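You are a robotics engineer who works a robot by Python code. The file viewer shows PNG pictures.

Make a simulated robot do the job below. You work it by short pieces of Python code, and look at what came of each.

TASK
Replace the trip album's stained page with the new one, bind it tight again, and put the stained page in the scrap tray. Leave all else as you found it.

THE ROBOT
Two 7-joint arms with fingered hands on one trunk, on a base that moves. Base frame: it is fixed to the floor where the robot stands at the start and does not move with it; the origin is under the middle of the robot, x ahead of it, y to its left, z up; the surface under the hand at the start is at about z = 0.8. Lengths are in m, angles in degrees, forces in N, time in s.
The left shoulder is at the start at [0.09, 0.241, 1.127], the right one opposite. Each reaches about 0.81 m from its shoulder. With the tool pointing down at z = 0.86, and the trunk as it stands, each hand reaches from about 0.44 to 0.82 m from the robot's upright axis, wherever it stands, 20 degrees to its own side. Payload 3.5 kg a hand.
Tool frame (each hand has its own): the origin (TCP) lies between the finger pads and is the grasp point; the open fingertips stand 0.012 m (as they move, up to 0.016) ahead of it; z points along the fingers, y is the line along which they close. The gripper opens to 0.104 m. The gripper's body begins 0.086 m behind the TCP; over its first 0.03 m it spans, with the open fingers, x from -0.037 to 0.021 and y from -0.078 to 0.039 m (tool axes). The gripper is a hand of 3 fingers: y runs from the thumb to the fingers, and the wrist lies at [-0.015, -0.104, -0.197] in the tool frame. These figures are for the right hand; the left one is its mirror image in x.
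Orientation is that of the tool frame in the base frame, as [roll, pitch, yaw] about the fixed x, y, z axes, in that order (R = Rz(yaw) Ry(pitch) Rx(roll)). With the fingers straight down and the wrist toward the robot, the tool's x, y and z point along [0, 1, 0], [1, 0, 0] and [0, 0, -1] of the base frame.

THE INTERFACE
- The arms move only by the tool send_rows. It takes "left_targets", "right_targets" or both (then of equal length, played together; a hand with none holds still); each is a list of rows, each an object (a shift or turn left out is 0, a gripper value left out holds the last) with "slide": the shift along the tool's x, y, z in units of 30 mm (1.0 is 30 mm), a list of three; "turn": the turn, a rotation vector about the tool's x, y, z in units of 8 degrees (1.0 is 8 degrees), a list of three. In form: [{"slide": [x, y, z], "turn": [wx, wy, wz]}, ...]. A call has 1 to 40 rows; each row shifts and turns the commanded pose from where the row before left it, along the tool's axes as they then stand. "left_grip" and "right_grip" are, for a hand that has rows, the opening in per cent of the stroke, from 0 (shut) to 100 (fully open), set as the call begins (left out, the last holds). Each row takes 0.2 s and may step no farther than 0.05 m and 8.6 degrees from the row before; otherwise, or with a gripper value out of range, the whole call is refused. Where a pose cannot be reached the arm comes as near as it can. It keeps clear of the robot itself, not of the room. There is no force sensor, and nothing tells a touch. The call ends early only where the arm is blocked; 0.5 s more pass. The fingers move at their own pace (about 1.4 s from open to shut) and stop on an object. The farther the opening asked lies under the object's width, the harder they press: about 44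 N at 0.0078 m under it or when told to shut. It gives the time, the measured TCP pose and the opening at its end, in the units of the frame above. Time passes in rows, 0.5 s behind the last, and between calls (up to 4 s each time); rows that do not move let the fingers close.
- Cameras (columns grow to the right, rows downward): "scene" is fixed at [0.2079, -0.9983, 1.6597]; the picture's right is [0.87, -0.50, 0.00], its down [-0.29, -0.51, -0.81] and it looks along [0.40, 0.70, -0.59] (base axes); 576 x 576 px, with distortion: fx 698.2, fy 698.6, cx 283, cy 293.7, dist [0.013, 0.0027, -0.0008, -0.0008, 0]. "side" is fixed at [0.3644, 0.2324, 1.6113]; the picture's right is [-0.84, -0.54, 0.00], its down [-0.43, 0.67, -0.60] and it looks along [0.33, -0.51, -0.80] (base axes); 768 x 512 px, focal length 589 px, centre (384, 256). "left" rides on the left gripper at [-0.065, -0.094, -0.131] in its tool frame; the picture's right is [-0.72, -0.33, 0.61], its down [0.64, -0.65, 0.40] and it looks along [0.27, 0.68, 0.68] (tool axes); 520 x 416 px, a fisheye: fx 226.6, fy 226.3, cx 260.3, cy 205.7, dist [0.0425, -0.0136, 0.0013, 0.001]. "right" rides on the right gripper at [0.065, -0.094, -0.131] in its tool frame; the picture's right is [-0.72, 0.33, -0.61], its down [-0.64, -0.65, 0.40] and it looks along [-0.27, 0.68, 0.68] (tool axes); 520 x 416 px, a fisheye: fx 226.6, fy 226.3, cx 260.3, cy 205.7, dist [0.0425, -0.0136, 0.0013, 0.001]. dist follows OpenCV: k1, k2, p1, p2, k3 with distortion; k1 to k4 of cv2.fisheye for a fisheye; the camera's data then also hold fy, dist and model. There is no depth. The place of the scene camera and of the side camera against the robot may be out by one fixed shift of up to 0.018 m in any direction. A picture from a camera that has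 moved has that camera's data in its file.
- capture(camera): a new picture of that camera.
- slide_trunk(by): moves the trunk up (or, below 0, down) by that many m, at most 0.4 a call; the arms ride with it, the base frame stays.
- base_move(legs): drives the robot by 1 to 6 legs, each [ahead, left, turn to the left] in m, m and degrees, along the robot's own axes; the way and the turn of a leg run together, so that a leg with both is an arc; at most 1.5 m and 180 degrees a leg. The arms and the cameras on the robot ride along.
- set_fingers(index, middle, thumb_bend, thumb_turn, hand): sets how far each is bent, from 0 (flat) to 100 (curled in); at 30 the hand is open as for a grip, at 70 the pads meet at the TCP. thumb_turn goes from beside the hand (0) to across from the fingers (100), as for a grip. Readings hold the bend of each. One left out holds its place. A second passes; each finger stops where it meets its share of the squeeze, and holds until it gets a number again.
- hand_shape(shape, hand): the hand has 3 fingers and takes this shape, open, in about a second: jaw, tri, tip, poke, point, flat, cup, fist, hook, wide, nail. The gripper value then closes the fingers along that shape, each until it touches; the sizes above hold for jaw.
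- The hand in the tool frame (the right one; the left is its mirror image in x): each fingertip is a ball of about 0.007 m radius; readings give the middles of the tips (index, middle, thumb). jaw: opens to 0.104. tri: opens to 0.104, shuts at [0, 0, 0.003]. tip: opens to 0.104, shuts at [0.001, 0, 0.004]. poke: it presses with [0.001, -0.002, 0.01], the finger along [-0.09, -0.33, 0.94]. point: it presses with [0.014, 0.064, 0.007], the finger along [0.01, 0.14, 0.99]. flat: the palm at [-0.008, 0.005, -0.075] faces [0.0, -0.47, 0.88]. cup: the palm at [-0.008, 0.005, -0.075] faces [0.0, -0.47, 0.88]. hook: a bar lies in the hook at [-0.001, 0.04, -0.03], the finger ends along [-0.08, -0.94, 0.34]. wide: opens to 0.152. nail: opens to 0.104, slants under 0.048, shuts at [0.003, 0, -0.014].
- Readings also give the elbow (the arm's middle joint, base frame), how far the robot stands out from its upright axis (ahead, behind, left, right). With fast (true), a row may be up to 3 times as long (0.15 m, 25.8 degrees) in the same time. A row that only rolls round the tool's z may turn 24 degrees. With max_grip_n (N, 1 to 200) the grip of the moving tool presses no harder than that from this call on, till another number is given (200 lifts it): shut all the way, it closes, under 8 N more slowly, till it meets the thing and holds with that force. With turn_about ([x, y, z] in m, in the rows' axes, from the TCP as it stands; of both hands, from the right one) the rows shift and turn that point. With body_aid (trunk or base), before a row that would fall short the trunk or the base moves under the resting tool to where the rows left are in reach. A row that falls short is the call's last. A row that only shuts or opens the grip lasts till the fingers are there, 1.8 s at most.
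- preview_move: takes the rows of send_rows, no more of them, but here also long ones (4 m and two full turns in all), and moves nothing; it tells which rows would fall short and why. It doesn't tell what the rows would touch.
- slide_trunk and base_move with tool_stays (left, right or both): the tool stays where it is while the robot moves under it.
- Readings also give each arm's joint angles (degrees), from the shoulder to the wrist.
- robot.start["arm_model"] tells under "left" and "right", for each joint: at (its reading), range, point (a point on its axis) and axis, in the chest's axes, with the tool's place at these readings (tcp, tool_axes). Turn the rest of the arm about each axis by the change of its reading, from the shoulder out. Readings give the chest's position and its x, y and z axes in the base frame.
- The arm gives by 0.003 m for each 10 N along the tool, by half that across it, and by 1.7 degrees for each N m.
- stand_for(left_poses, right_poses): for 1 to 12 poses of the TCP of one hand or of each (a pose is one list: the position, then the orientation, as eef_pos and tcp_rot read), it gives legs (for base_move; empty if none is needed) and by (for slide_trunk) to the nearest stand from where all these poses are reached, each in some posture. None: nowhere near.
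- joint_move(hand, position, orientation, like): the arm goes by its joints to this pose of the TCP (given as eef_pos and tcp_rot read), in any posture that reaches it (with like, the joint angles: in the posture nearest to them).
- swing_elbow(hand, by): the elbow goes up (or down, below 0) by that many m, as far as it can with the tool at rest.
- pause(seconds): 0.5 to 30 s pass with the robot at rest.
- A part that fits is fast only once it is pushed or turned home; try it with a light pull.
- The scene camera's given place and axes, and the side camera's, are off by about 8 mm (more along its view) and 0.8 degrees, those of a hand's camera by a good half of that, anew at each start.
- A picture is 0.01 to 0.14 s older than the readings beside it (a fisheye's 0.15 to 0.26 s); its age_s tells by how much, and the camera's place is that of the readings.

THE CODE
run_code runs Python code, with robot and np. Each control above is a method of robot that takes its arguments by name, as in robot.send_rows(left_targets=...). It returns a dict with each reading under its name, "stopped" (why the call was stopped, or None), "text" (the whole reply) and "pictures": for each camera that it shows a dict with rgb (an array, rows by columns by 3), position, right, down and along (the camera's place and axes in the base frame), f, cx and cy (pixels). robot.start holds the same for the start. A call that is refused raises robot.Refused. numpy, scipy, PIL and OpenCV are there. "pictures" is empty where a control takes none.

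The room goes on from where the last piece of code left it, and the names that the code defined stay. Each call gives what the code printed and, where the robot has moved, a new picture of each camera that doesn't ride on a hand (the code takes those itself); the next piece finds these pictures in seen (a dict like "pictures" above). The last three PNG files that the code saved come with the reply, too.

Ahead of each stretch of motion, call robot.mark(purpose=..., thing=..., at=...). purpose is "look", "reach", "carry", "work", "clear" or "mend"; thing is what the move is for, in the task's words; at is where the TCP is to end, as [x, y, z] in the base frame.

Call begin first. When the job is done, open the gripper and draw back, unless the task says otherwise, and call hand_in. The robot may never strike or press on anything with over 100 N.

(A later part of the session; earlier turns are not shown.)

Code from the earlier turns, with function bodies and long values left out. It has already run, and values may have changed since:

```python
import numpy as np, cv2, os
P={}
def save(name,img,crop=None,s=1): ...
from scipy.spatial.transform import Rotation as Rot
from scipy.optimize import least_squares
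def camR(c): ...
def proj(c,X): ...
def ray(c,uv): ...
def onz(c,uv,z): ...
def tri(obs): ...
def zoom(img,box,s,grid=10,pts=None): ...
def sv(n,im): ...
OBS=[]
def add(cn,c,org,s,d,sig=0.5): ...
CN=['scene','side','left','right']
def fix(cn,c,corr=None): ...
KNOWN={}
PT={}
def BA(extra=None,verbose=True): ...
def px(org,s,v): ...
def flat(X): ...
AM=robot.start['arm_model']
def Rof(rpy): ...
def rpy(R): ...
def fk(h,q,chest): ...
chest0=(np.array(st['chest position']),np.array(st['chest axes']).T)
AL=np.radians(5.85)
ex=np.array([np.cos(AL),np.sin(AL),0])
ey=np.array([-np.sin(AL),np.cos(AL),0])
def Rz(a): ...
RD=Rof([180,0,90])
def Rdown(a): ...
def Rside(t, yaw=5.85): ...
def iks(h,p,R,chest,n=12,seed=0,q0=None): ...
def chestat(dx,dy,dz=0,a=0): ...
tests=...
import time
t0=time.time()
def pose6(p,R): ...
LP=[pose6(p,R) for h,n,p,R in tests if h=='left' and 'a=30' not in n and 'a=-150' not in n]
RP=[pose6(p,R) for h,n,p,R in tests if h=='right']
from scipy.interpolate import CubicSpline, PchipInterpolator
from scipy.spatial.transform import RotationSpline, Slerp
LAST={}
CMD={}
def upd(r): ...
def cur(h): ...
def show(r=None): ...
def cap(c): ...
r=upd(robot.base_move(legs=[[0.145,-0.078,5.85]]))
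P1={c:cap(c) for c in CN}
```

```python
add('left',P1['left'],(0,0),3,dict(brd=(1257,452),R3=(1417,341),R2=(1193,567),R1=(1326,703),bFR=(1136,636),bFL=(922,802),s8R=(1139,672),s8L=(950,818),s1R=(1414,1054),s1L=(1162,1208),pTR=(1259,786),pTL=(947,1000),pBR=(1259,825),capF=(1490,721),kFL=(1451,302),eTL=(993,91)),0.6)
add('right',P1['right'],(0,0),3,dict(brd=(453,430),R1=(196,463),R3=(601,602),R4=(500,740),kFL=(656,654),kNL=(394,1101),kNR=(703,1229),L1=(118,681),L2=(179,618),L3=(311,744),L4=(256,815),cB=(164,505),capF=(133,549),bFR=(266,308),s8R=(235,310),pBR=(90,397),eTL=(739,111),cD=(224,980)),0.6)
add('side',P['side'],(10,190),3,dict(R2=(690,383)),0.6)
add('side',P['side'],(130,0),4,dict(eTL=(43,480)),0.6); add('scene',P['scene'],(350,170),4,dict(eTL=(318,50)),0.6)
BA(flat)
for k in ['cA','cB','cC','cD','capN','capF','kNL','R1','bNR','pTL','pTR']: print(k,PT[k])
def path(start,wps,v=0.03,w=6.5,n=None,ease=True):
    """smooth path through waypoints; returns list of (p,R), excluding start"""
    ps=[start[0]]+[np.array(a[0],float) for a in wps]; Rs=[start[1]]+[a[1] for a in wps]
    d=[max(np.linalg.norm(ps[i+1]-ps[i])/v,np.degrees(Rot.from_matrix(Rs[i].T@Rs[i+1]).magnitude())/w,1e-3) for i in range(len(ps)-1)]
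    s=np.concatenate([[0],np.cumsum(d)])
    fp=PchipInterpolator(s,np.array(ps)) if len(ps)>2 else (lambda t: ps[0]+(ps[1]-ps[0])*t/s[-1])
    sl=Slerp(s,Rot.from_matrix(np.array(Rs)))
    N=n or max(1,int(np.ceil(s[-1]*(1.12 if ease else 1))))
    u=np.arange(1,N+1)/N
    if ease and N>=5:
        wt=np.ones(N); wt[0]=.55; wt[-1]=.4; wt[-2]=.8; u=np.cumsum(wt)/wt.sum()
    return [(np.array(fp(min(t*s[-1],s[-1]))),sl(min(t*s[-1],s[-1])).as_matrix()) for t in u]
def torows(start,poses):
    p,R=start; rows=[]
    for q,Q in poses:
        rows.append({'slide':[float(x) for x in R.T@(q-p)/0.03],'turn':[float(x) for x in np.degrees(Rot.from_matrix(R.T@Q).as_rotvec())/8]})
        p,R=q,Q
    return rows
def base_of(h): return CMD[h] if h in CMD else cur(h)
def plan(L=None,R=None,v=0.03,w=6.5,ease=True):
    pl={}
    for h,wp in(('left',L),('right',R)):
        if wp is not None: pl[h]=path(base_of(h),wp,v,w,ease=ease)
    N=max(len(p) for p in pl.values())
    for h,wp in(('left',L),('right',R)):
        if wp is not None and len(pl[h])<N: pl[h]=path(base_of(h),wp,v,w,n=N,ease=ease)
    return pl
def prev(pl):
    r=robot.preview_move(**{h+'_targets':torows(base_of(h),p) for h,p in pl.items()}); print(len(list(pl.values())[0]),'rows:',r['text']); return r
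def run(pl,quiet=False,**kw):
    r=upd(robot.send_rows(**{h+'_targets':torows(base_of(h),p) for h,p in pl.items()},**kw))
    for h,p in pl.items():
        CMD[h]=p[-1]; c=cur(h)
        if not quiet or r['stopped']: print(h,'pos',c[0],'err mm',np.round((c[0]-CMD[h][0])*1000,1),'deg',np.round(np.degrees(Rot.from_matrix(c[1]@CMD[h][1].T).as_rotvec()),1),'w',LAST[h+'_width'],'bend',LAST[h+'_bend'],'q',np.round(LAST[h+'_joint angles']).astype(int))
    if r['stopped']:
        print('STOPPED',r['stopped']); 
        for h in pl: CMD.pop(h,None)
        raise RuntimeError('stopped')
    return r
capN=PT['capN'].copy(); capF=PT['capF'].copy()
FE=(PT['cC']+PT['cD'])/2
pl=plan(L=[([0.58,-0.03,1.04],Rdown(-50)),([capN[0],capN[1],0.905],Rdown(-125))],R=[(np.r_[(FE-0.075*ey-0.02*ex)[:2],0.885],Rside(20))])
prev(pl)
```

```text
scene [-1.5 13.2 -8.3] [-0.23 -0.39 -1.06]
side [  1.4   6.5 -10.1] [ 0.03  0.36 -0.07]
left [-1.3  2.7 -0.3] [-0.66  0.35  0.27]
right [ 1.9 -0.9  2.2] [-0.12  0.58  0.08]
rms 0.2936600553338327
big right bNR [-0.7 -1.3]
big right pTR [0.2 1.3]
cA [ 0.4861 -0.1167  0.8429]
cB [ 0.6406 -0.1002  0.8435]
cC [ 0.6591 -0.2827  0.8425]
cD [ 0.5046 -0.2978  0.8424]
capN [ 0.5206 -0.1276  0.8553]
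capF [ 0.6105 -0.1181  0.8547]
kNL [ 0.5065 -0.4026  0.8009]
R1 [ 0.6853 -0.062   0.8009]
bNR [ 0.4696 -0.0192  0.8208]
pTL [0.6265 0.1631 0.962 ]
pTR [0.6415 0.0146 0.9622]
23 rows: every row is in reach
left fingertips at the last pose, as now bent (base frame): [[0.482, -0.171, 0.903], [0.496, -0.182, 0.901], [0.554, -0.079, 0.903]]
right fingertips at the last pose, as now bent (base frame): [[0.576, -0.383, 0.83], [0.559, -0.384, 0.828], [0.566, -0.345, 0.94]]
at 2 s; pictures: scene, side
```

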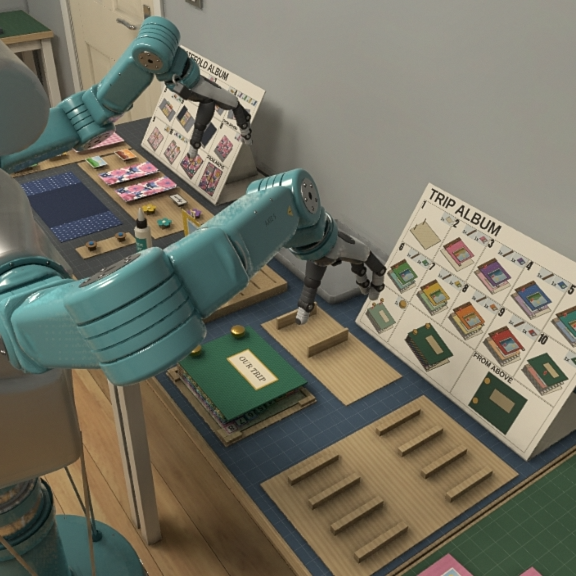

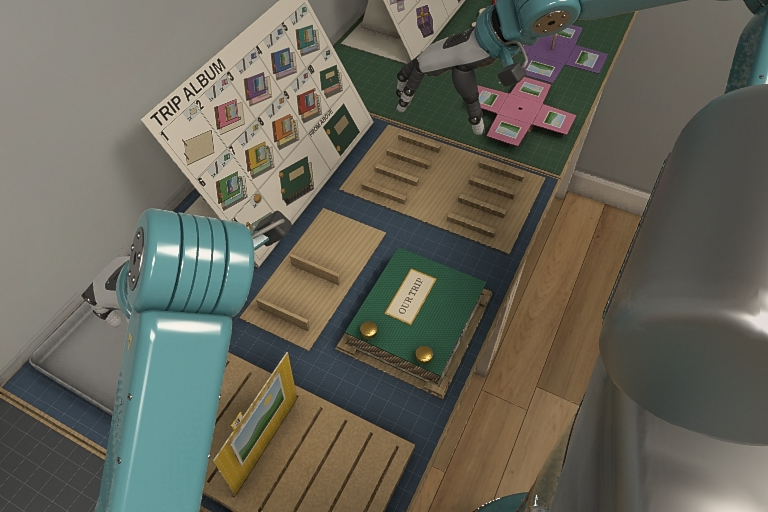

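```python
robot.mark(purpose='reach',thing='near cap of the trip album',at=[float(capN[0]),float(capN[1]),0.905])
run(pl,left_grip=45,right_grip=30)
P2={c:cap(c) for c in CN}
print(LAST['left_fingertips'],LAST['right_fingertips'],LAST['left_elbow'],LAST['right_elbow'])
sv('l.png',zoom(P2['left']['rgb'],(0,0,520,416),3,20)); sv('r.png',zoom(P2['right']['rgb'],(0,0,520,416),3,20))
```

```text
left pos [ 0.5207 -0.1265  0.9046] err mm [ 0.1  1.1 -0.4] deg [-0.   0.3 -0.2] w 0.0463 bend [52.0, 52.0, 53.0, 100.0] q [ 79   4 -68  92  95 -84 -47]
right pos [ 0.5694 -0.3668  0.8859] err mm [-0.2  0.1  0.9] deg [ 0.3 -0.1  0.2] w 0.0307 bend [58.0, 58.0, 59.0, 100.0] q [ -1 104 -14 109 134 -56  86]
[[-0.0054, 0.0293, 0.004], [0.0115, 0.031, 0.0035], [0.0001, -0.0313, 0.003]] [[0.0057, 0.0234, 0.0037], [-0.0106, 0.0222, 0.0043], [0.0003, -0.0235, 0.0036]] [0.4954, 0.2002, 1.0194] [0.3351, -0.5863, 1.1845]
at 7 s; pictures: scene, side, l.png, r.png
```

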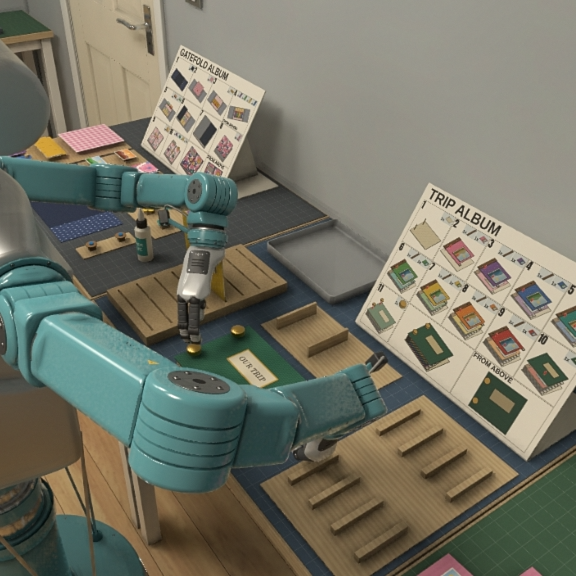

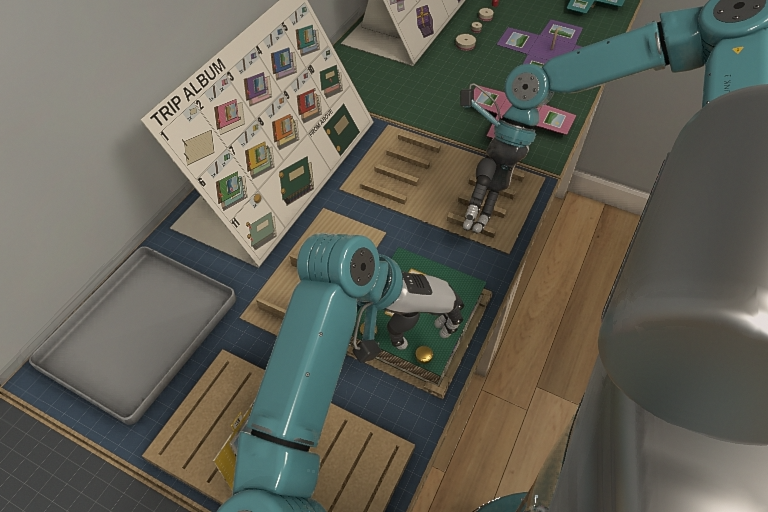

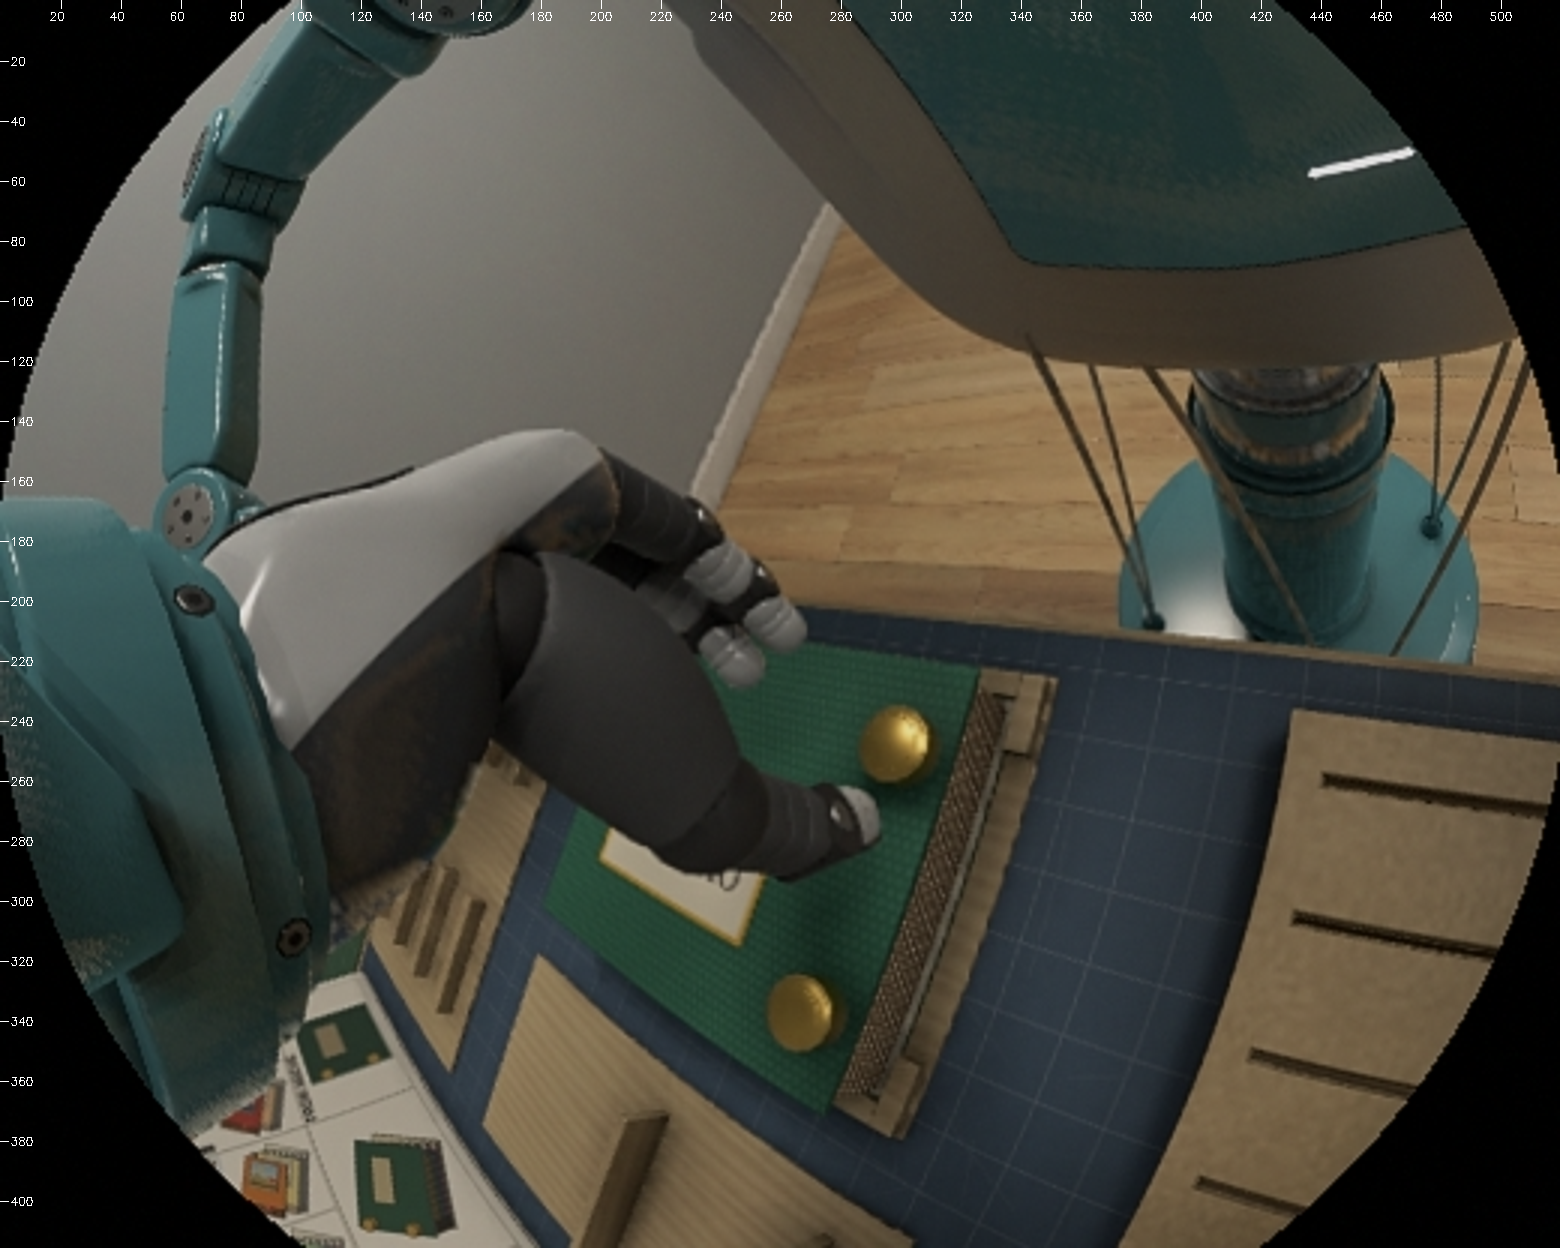

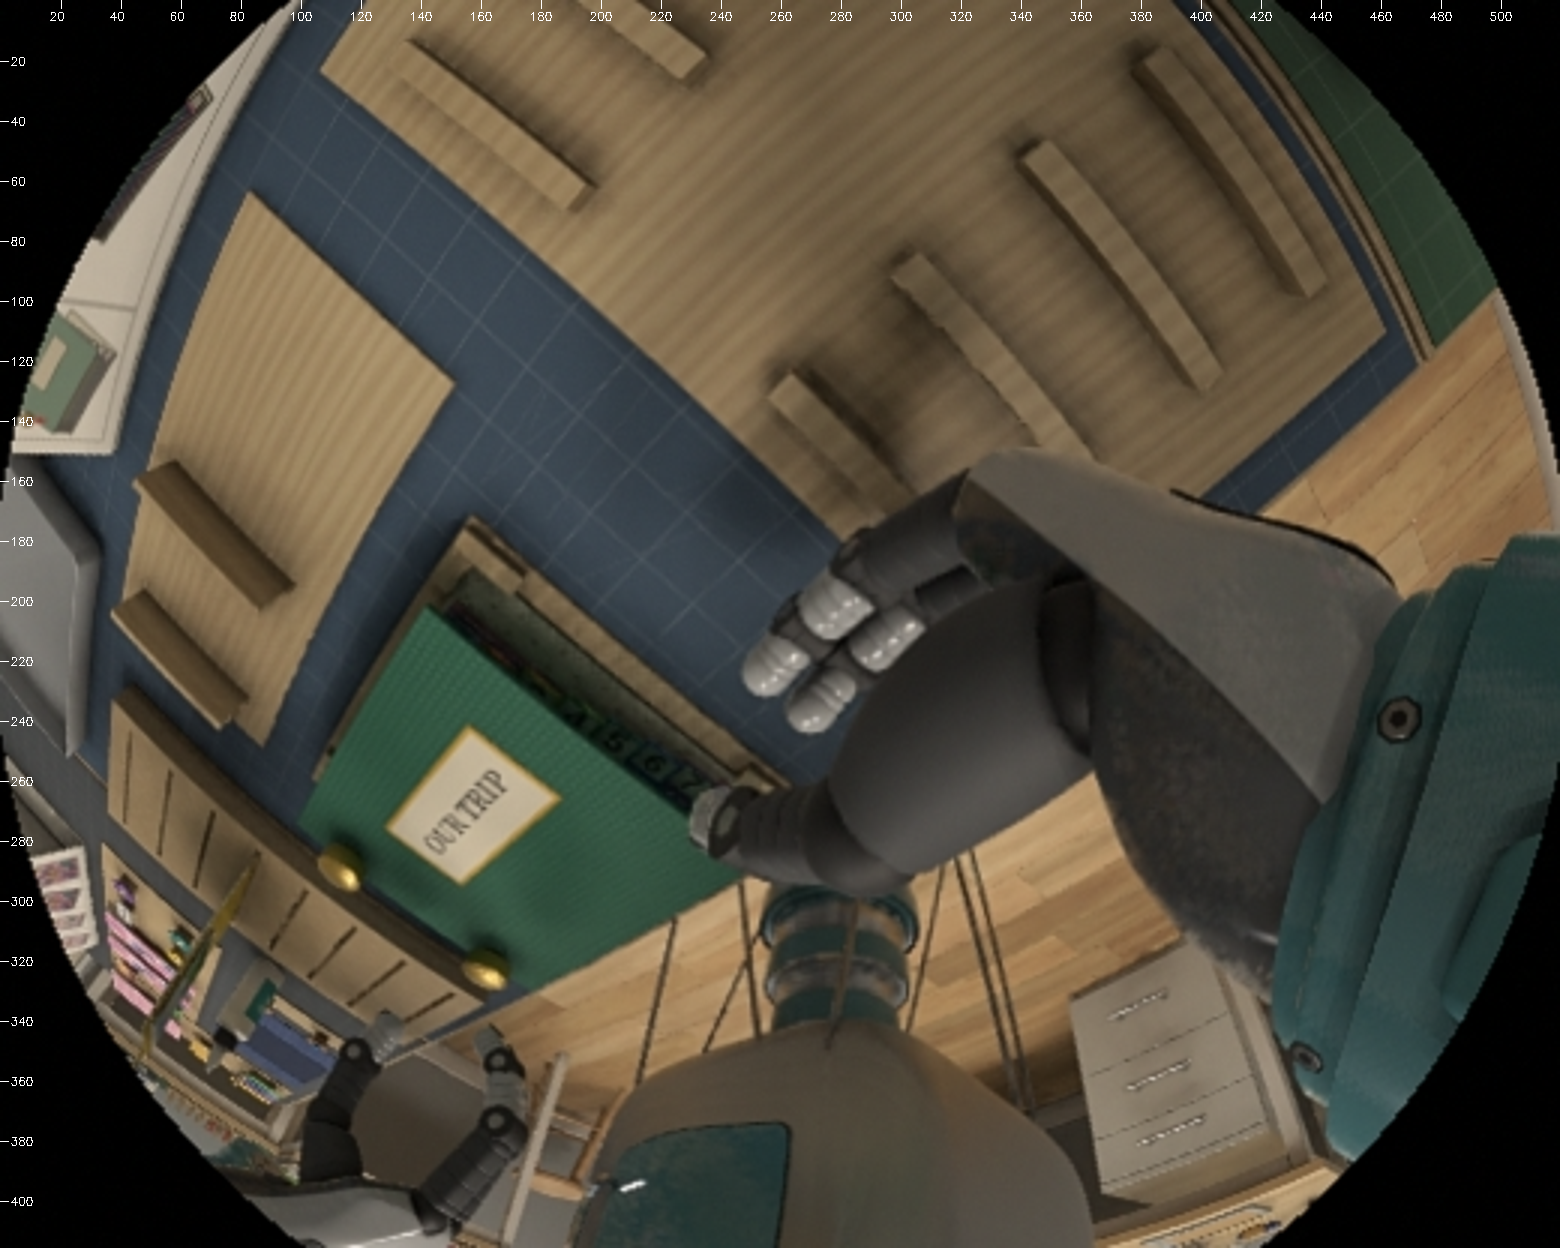

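```python
def tips(h):
    p,R=cur(h); return np.array([p+R@np.array(t) for t in LAST[h+'_fingertips']])
def ov(cn,pic,box,s,pts,grid=10,gain=1.0):
    c=fix(cn,pic); img=pic['rgb']
    if gain!=1: img=(255*(img/255.)**(1/gain)).astype(np.uint8)
    return zoom(img,box,s,grid,proj(c,np.array(pts)) if len(pts) else None)
allp=list(PT.values())
sv('l.png',ov('left',P2['left'],(150,190,370,390),7,list(tips('left'))))
sv('r.png',ov('right',P2['right'],(85,160,305,345),7,list(tips('right')),gain=1.5))
for cn in('left','right'):
    c=fix(cn,P2[cn]); org={'left':(150,190),'right':(85,160)}[cn]
    print(cn,{k:tuple(np.round((proj(c,PT[k])[0]-org+.5)*7).astype(int).tolist()) for k in['cA','cB','cC','L1','L2','L3','L4','capN','capF','R4']})
```

```text
left {'cA': (1237, 282), 'cB': (871, 1339), 'cC': (211, 829), 'L1': (768, 675), 'L2': (668, 945), 'L3': (337, 725), 'L4': (414, 513), 'capN': (1038, 471), 'capF': (818, 1104), 'R4': (202, 938)}
right {'cA': (637, 1194), 'cB': (81, 812), 'cC': (365, 302), 'L1': (464, 948), 'L2': (280, 818), 'L3': (464, 580), 'L4': (688, 746), 'capN': (525, 1150), 'capF': (183, 913), 'R4': (419, -225)}
at 7 s; pictures: l.png, r.png
```

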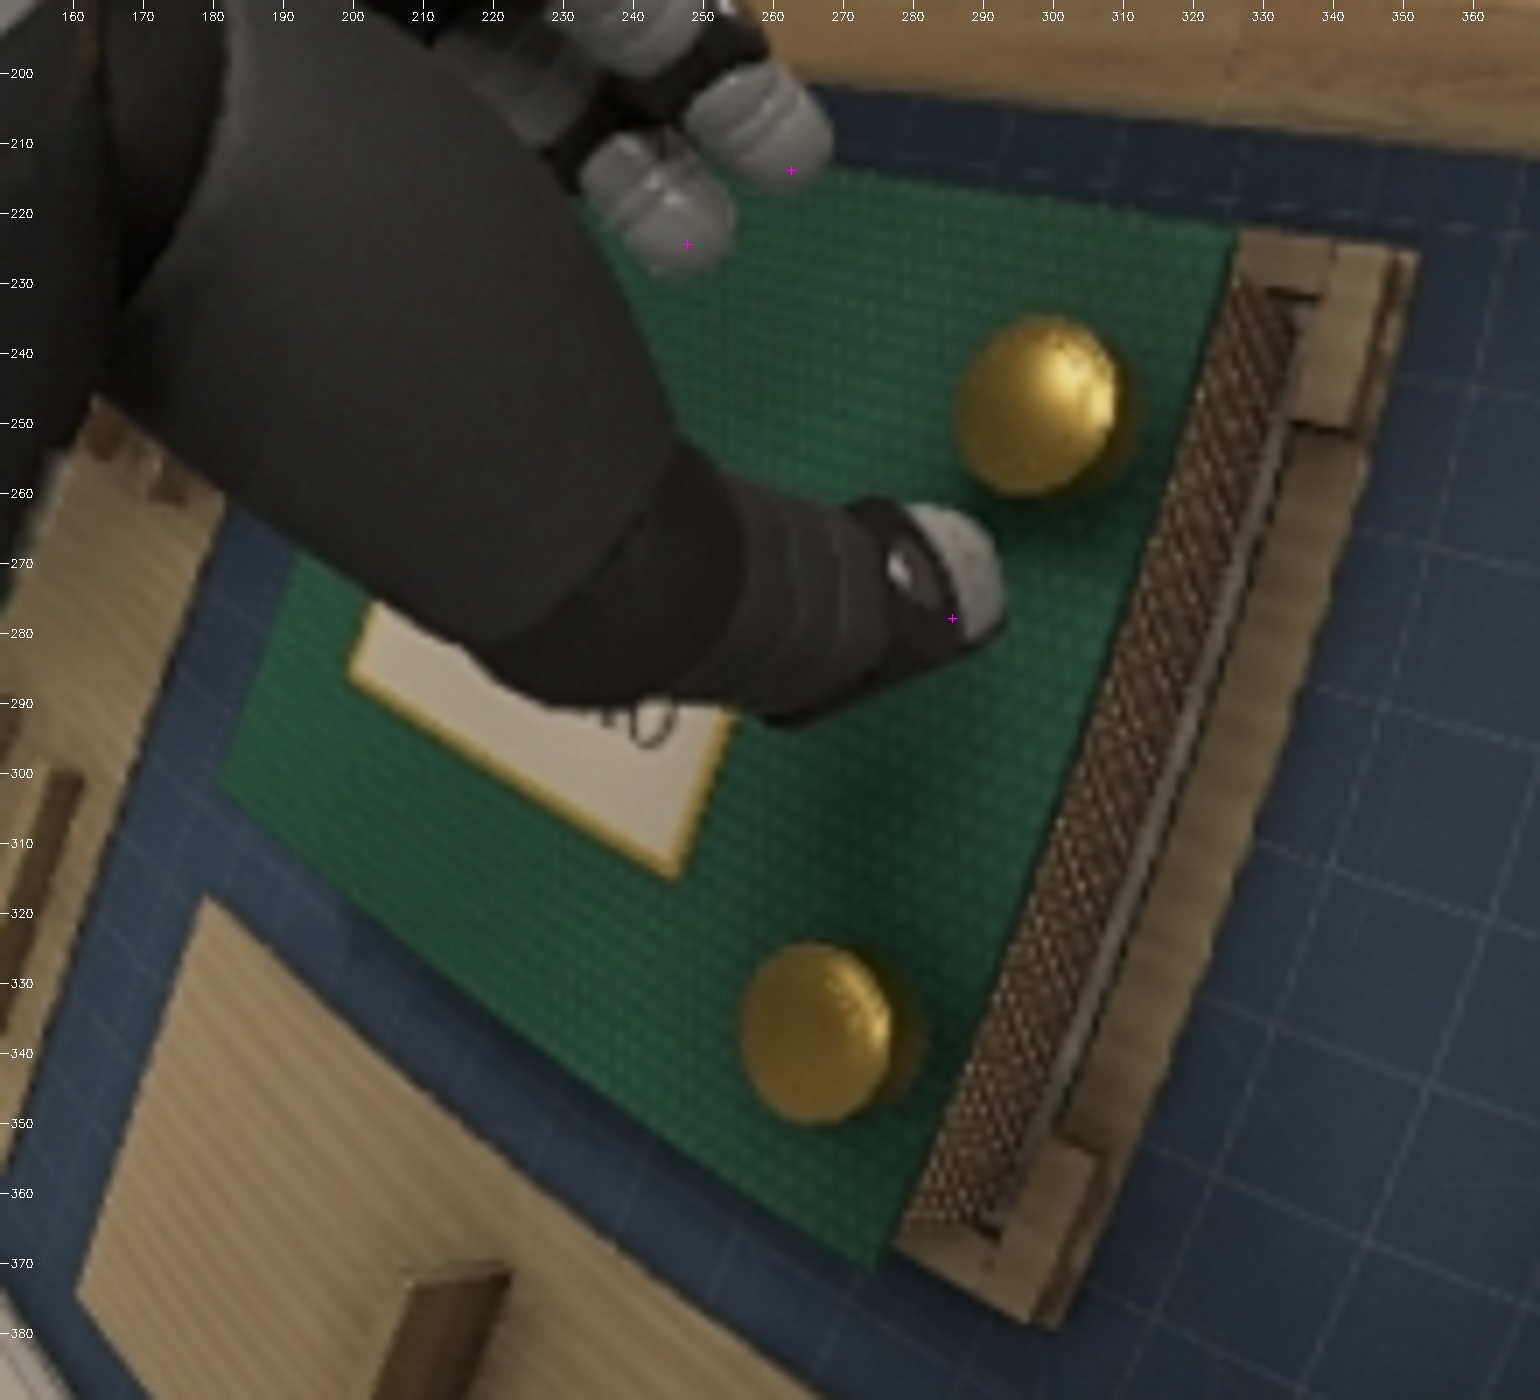

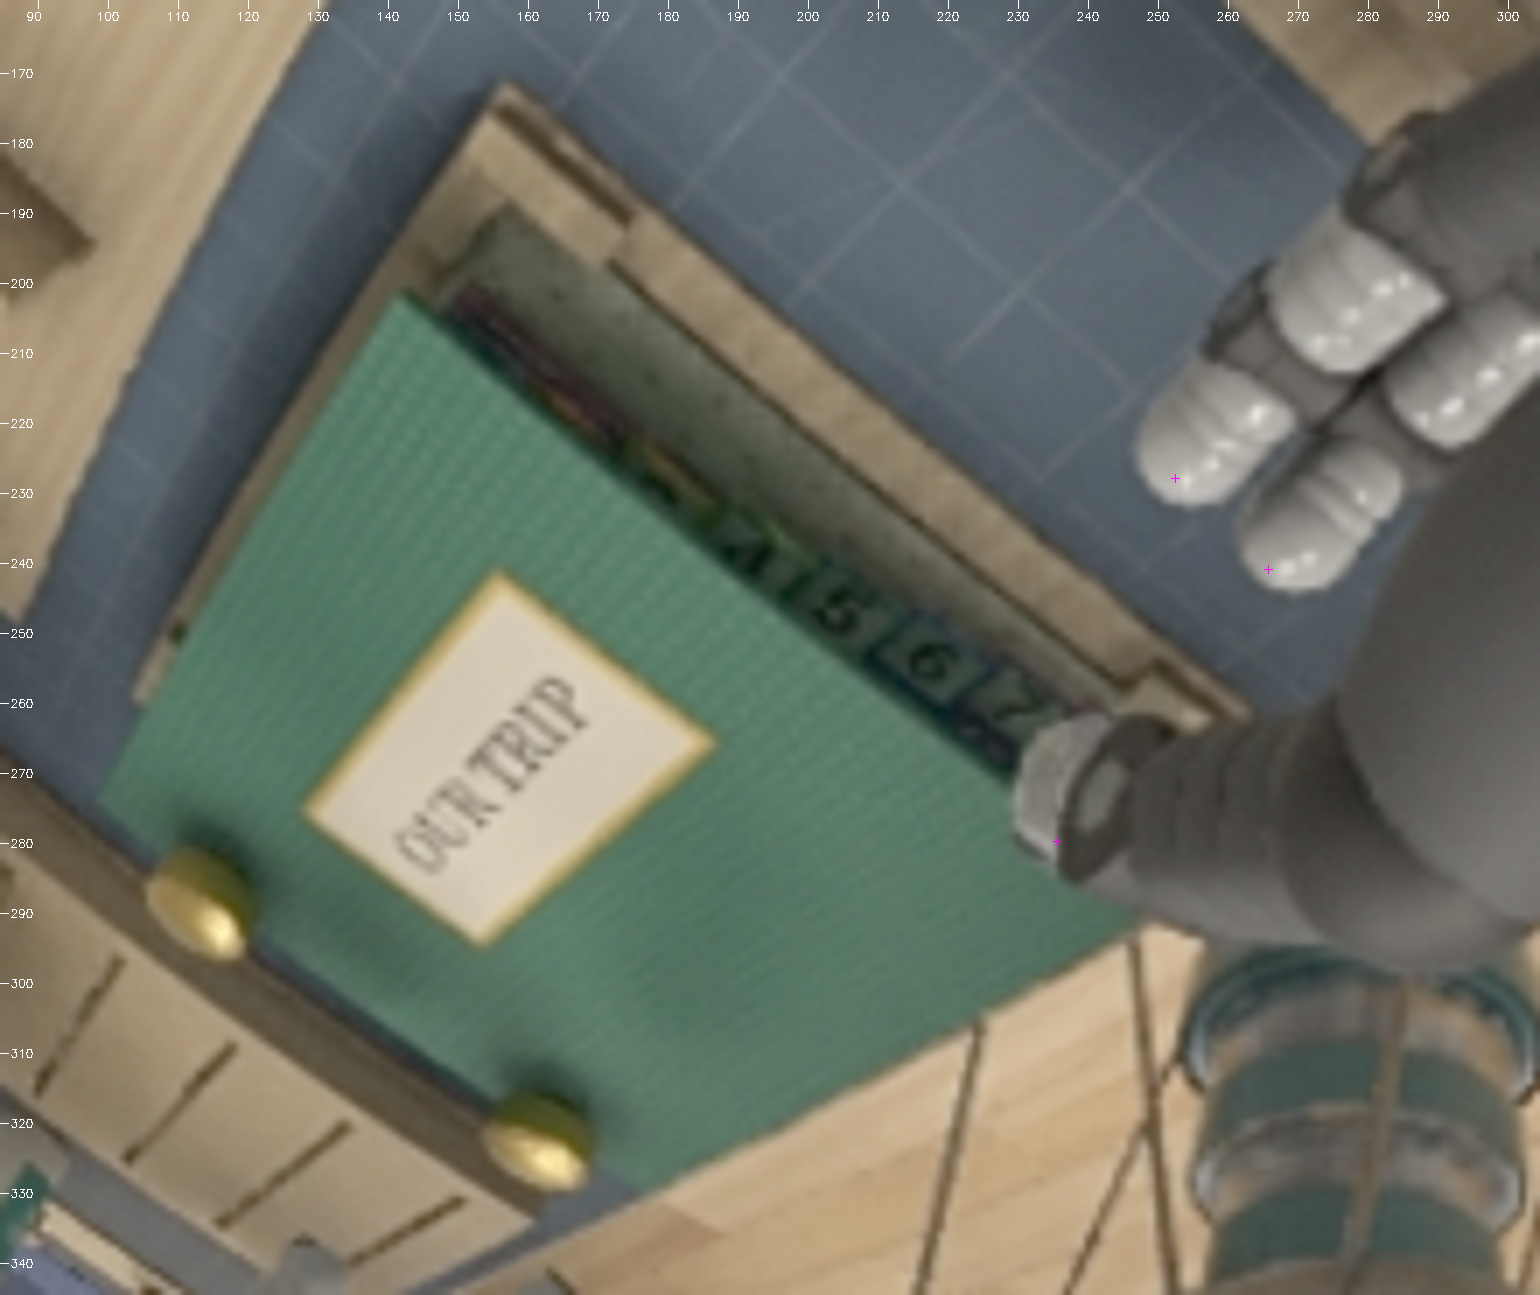

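```python
add('left',P2['left'],(150,190),7,dict(cA=(1238,229),cB=(876,1276),cC=(214,783),L2=(676,884),L3=(345,674),capN=(1047,411),capF=(832,1033),R4=(206,895),R3=(75,1296),jA=(1422,253),jB=(1060,1330)),0.5)
add('left',P2['left'],(0,0),3,dict(bNR=(1293,709),s1R=(1323,778),kFL=(451,1073)),0.7)
add('right',P2['right'],(85,160),7,dict(cA=(648,1190),cB=(97,800),cC=(398,293),L1=(483,951),L2=(299,811),L3=(498,566),L4=(719,743),capN=(540,1141),capF=(200,905),s1R=(462,1199),bNR=(540,1220),jC=(508,80)),0.5)
add('right',P2['right'],(0,0),3,dict(R3=(248,191),R4=(455,383),kFL=(320,71),kNR=(1386,331),brd=(113,455),R1=(263,747)),0.7)
tl=tips('left'); tr=tips('right')
KNOWN.update(l2i=tl[0],l2m=tl[1],r2i=tr[0],r2m=tr[1])
add('left',P2['left'],(150,190),7,dict(l2i=(785,142),l2m=(682,222)),1.5)
add('right',P2['right'],(85,160),7,dict(r2i=(1187,453),r2m=(1293,538)),1.5)
BA(flat)
for k in ['cA','cB','cC','cD','capN','capF','kNL','R1','bNR','pTL','pTR']: print(k,PT[k])
for k,cn in(('l2i','left'),('l2m','left'),('r2i','right'),('r2m','right')):
    o=[o for o in OBS if o[2]==k][0]; print(k,proj(fix(cn,o[1]),KNOWN[k])[0]-o[3])
sv('s.png',ov('side',P2['side'],(330,150,560,400),5,list(tips('left'))+list(tips('right'))))
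sv('r.png',ov('right',P2['right'],(85,300,215,416),8,list(tips('left'))))
```

```text
scene [ -0.1  11.4 -16.9] [-0.35 -0.58 -1.06]
side [  3.9  10.3 -14.6] [ 0.23  0.44 -0.19]
left [-2.   5.5 -5.2] [-0.76  0.42  0.09]
right [-0.   2.4 -2.5] [ 0.06  0.93 -0.14]
rms 0.4272478930211833
big right bNR [-1.2 -1.9]
big right R4 [-0.1  1.7]
big left l2i [1.4 0.2]
big left l2m [ 1.5 -0.8]
big right kFL [-1.4  0. ]
big right r2m [-3.   0.6]
cA [ 0.4817 -0.1172  0.8434]
cB [ 0.637  -0.101   0.8433]
cC [ 0.6557 -0.2842  0.8433]
cD [ 0.5005 -0.2995  0.843 ]
capN [ 0.5163 -0.1281  0.8552]
capF [ 0.6063 -0.1189  0.8546]
kNL [ 0.5027 -0.4049  0.8014]
R1 [ 0.6812 -0.0628  0.8012]
bNR [ 0.4648 -0.0195  0.8214]
pTL [0.6215 0.164  0.9631]
pTR [0.6369 0.0148 0.9632]
l2i [1.4405 0.1985]
l2m [ 1.4714 -0.8172]
r2i [-0.6892 -0.1453]
r2m [-2.9979  0.583 ]
at 7 s; pictures: s.png, r.png
```

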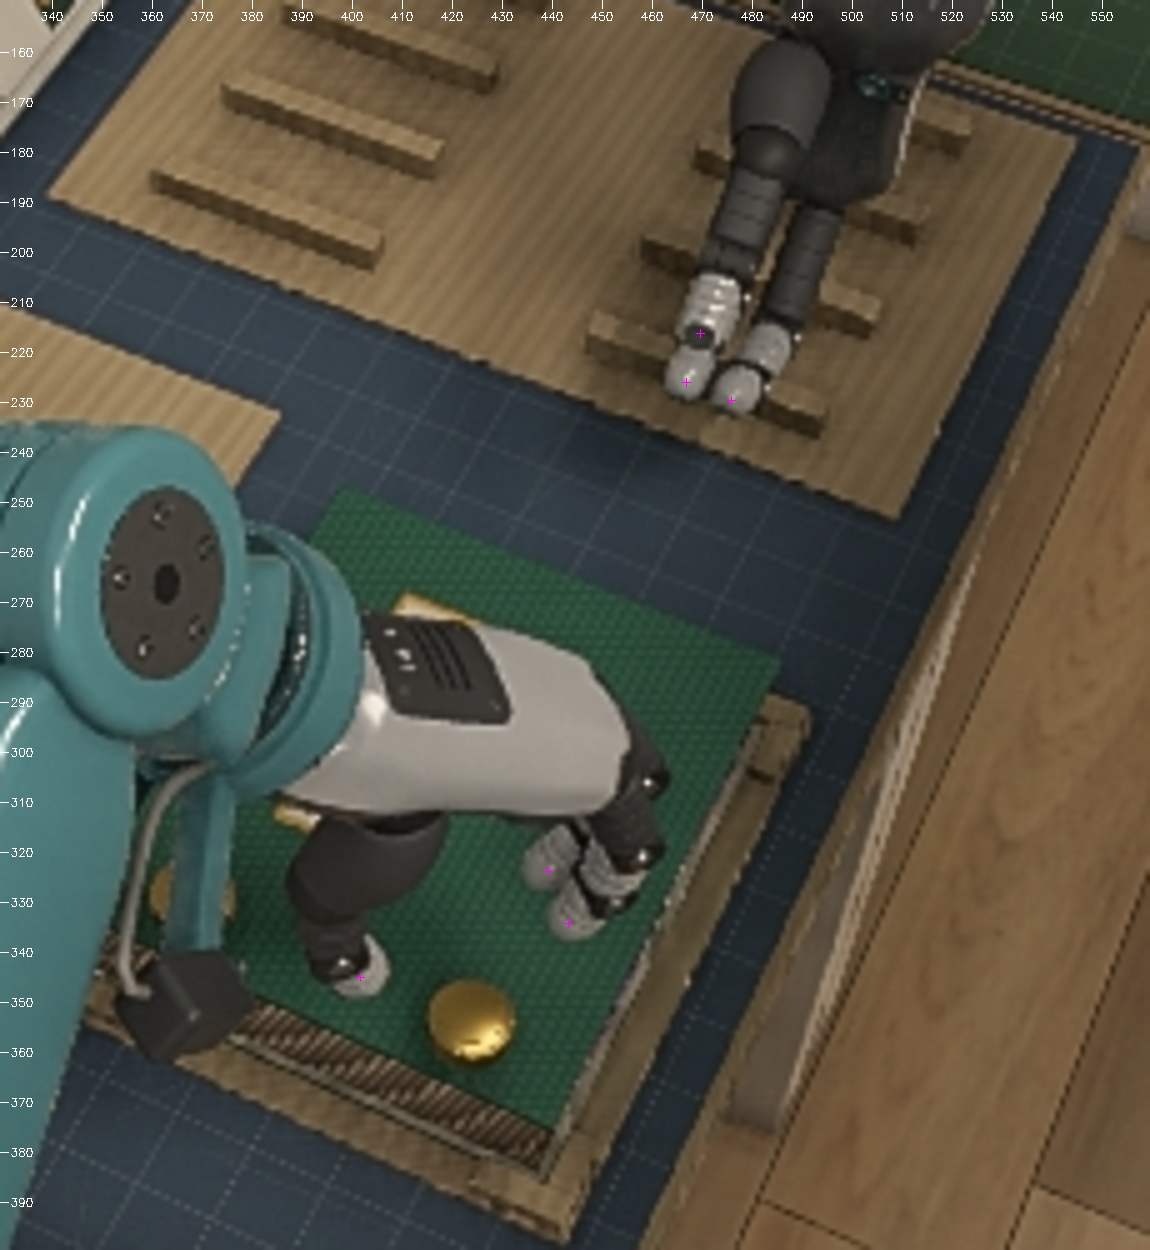

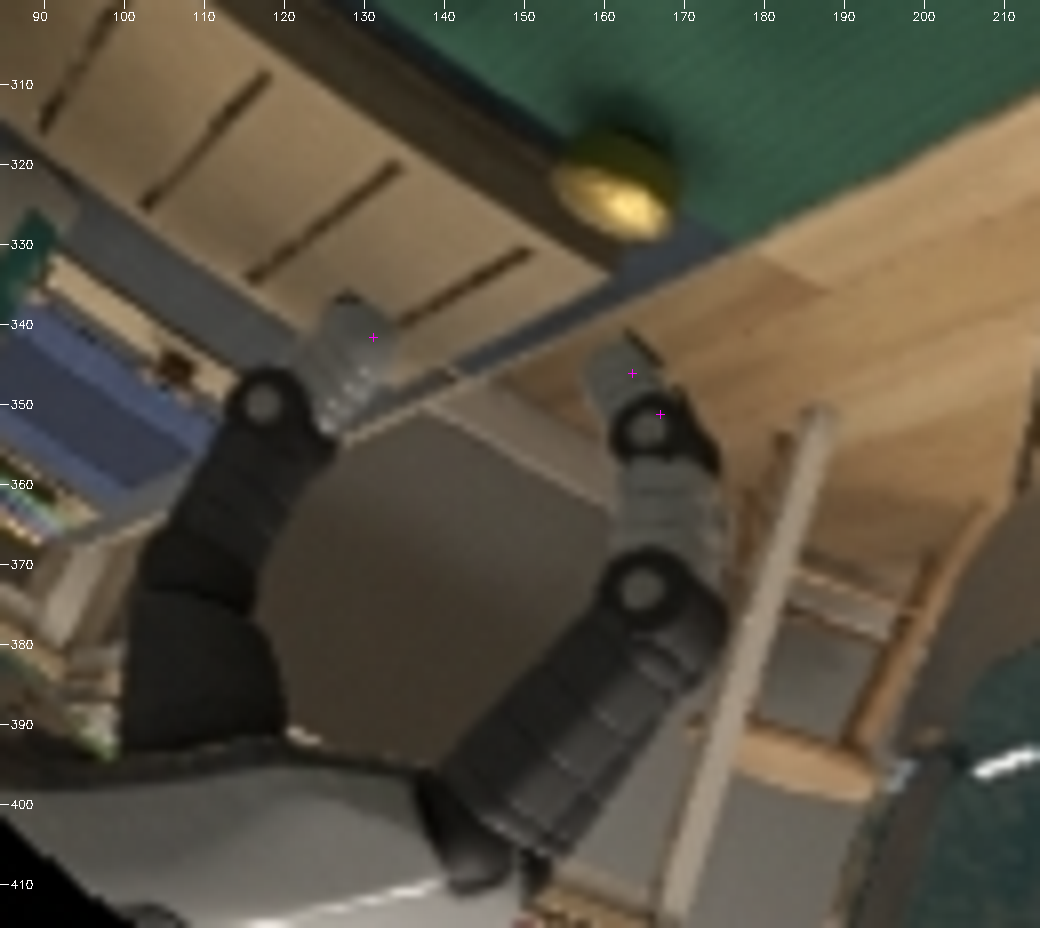

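```python
capN=PT['capN'].copy(); capF=PT['capF'].copy()
OFFC=np.array([0.0025,0.0005,0])   # cap axis in the left tool frame
def cappose(c,a,z):
    R=Rdown(a); p=np.array([c[0],c[1],z])-R@OFFC; return (p,R)
def hold(h,n=1): return {h:[base_of(h)]*n}
BIAS={'left':np.array([0.0001,0.0008,-0.0003]),'right':np.array([-0.0002,0.0001,0.0006])}
g=cappose(capN-BIAS['left'],-125,0.8585)
robot.mark(purpose='reach',thing='near cap of the trip album',at=g[0].tolist())
run(plan(L=[g],v=0.012))
run(hold('left'),left_grip=0,max_grip_n=30)
print(LAST['left_fingertips'])
P3={c:cap(c) for c in CN}
sv('l.png',ov('left',P3['left'],(150,150,420,416),5,list(tips('left'))))
sv('r.png',ov('right',P3['right'],(85,240,215,416),7,list(tips('left'))))
```

```text
left pos [ 0.5156 -0.1283  0.8581] err mm [ 1.2 -1.2 -0.4] deg [0.  0.2 0.2] w 0.0463 bend [52.0, 52.0, 53.0, 100.0] q [ 74   5 -72  92  91 -81 -50]
left pos [ 0.5155 -0.1279  0.858 ] err mm [ 1.1 -0.8 -0.5] deg [0.  0.2 0.2] w 0.0176 bend [65.0, 65.0, 63.0, 100.0] q [ 74   5 -72  92  91 -81 -50]
[[-0.0061, 0.0149, 0.0029], [0.012, 0.0137, 0.0037], [-0.001, -0.0164, 0.0017]]
at 10 s; pictures: scene, side, l.png, r.png
```

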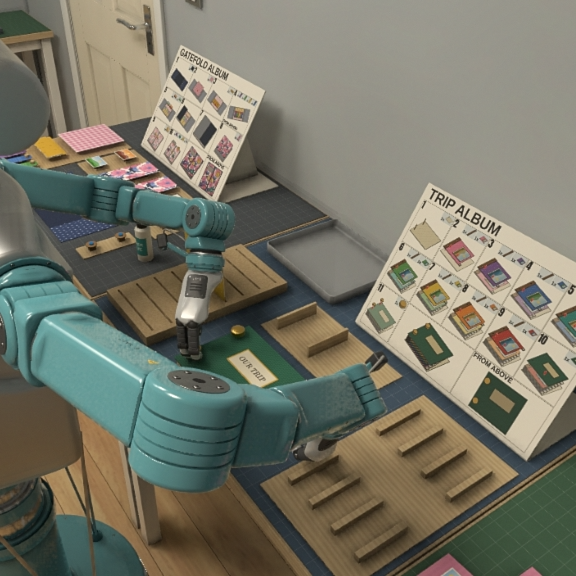

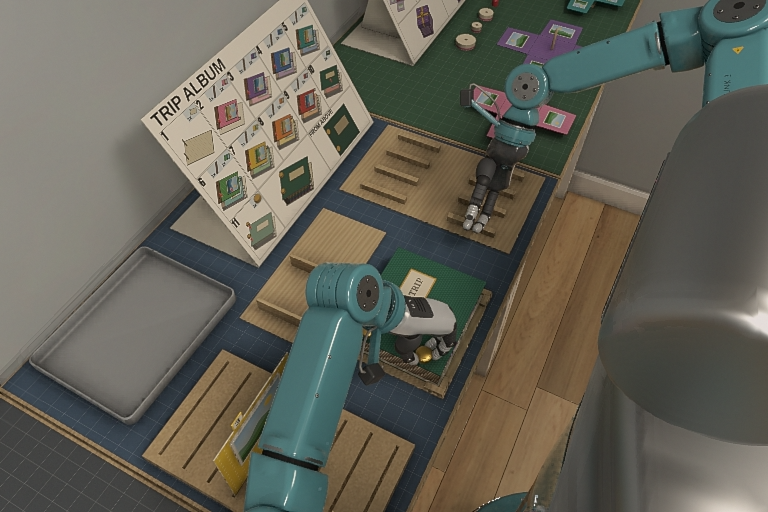

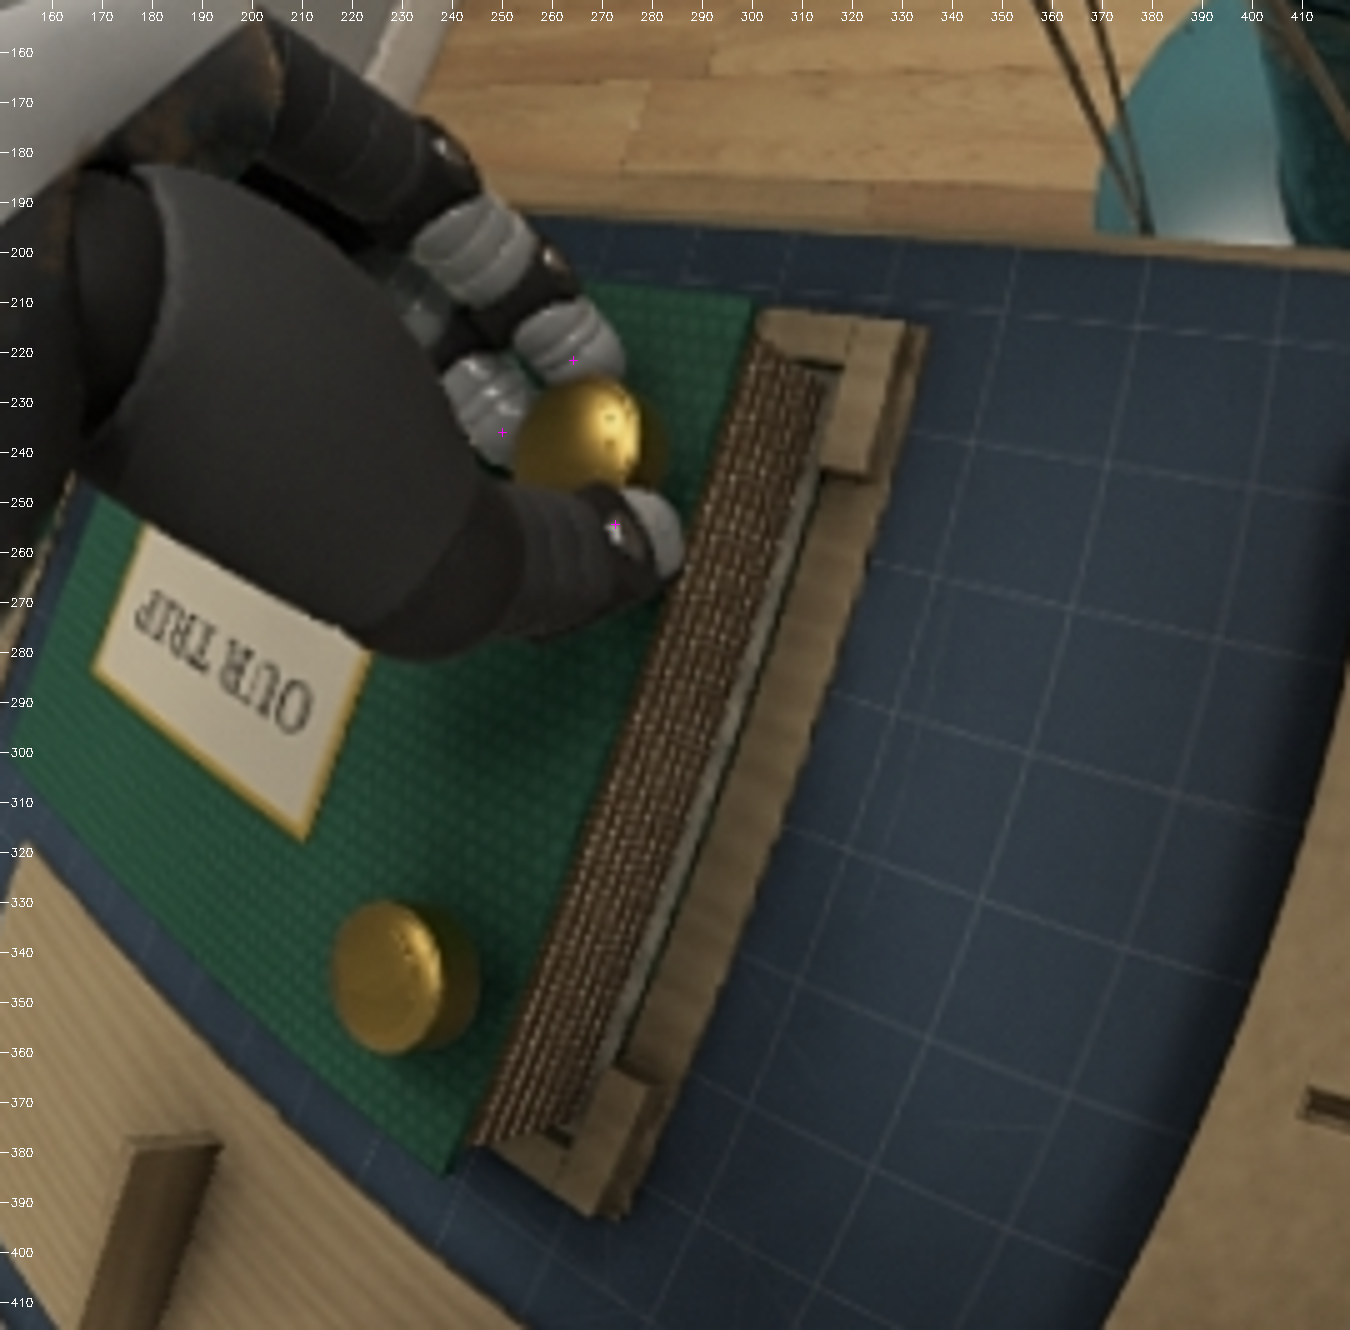

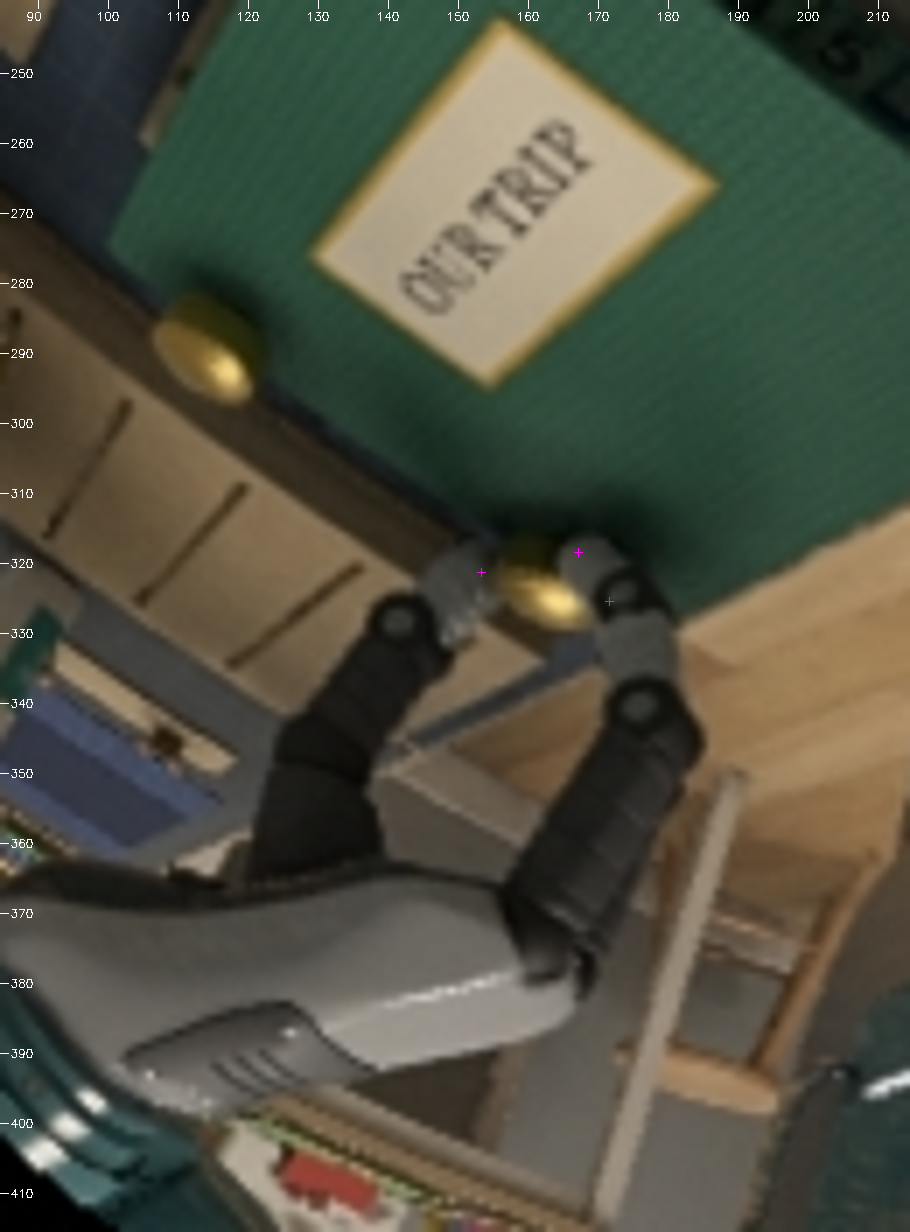

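```python
def shift(h,d): p,R=base_of(h); return (p+np.array(d,float),R)
robot.mark(purpose='work',thing='near cap of the trip album',at=shift('left',[0,0,0.005])[0].tolist())
run(plan(L=[shift('left',[0,0,0.005])],v=0.002,ease=False))
print(LAST['left_fingertips'])
P4={c:cap(c) for c in CN}
sv('l.png',np.hstack([ov('left',p['left'],(200,190,350,400),5,[]) for p in (P3,P4)]))
sv('r.png',np.hstack([ov('right',p['right'],(90,190,260,350),5,[]) for p in (P3,P4)]))
sv('s.png',np.hstack([ov('side',p['side'],(380,270,500,400),6,[]) for p in (P3,P4)]))
```

```text
left pos [ 0.5141 -0.1282  0.8619] err mm [-0.3 -1.1 -1.6] deg [0.  0.2 0.2] w 0.0132 bend [69.0, 64.0, 63.0, 100.0] q [ 74   5 -71  92  91 -82 -49]
[[-0.011, 0.01, 0.0034], [0.0106, 0.0137, 0.0037], [-0.0005, -0.0147, 0.0025]]
at 11 s; pictures: scene, side, l.png, r.png, s.png
```

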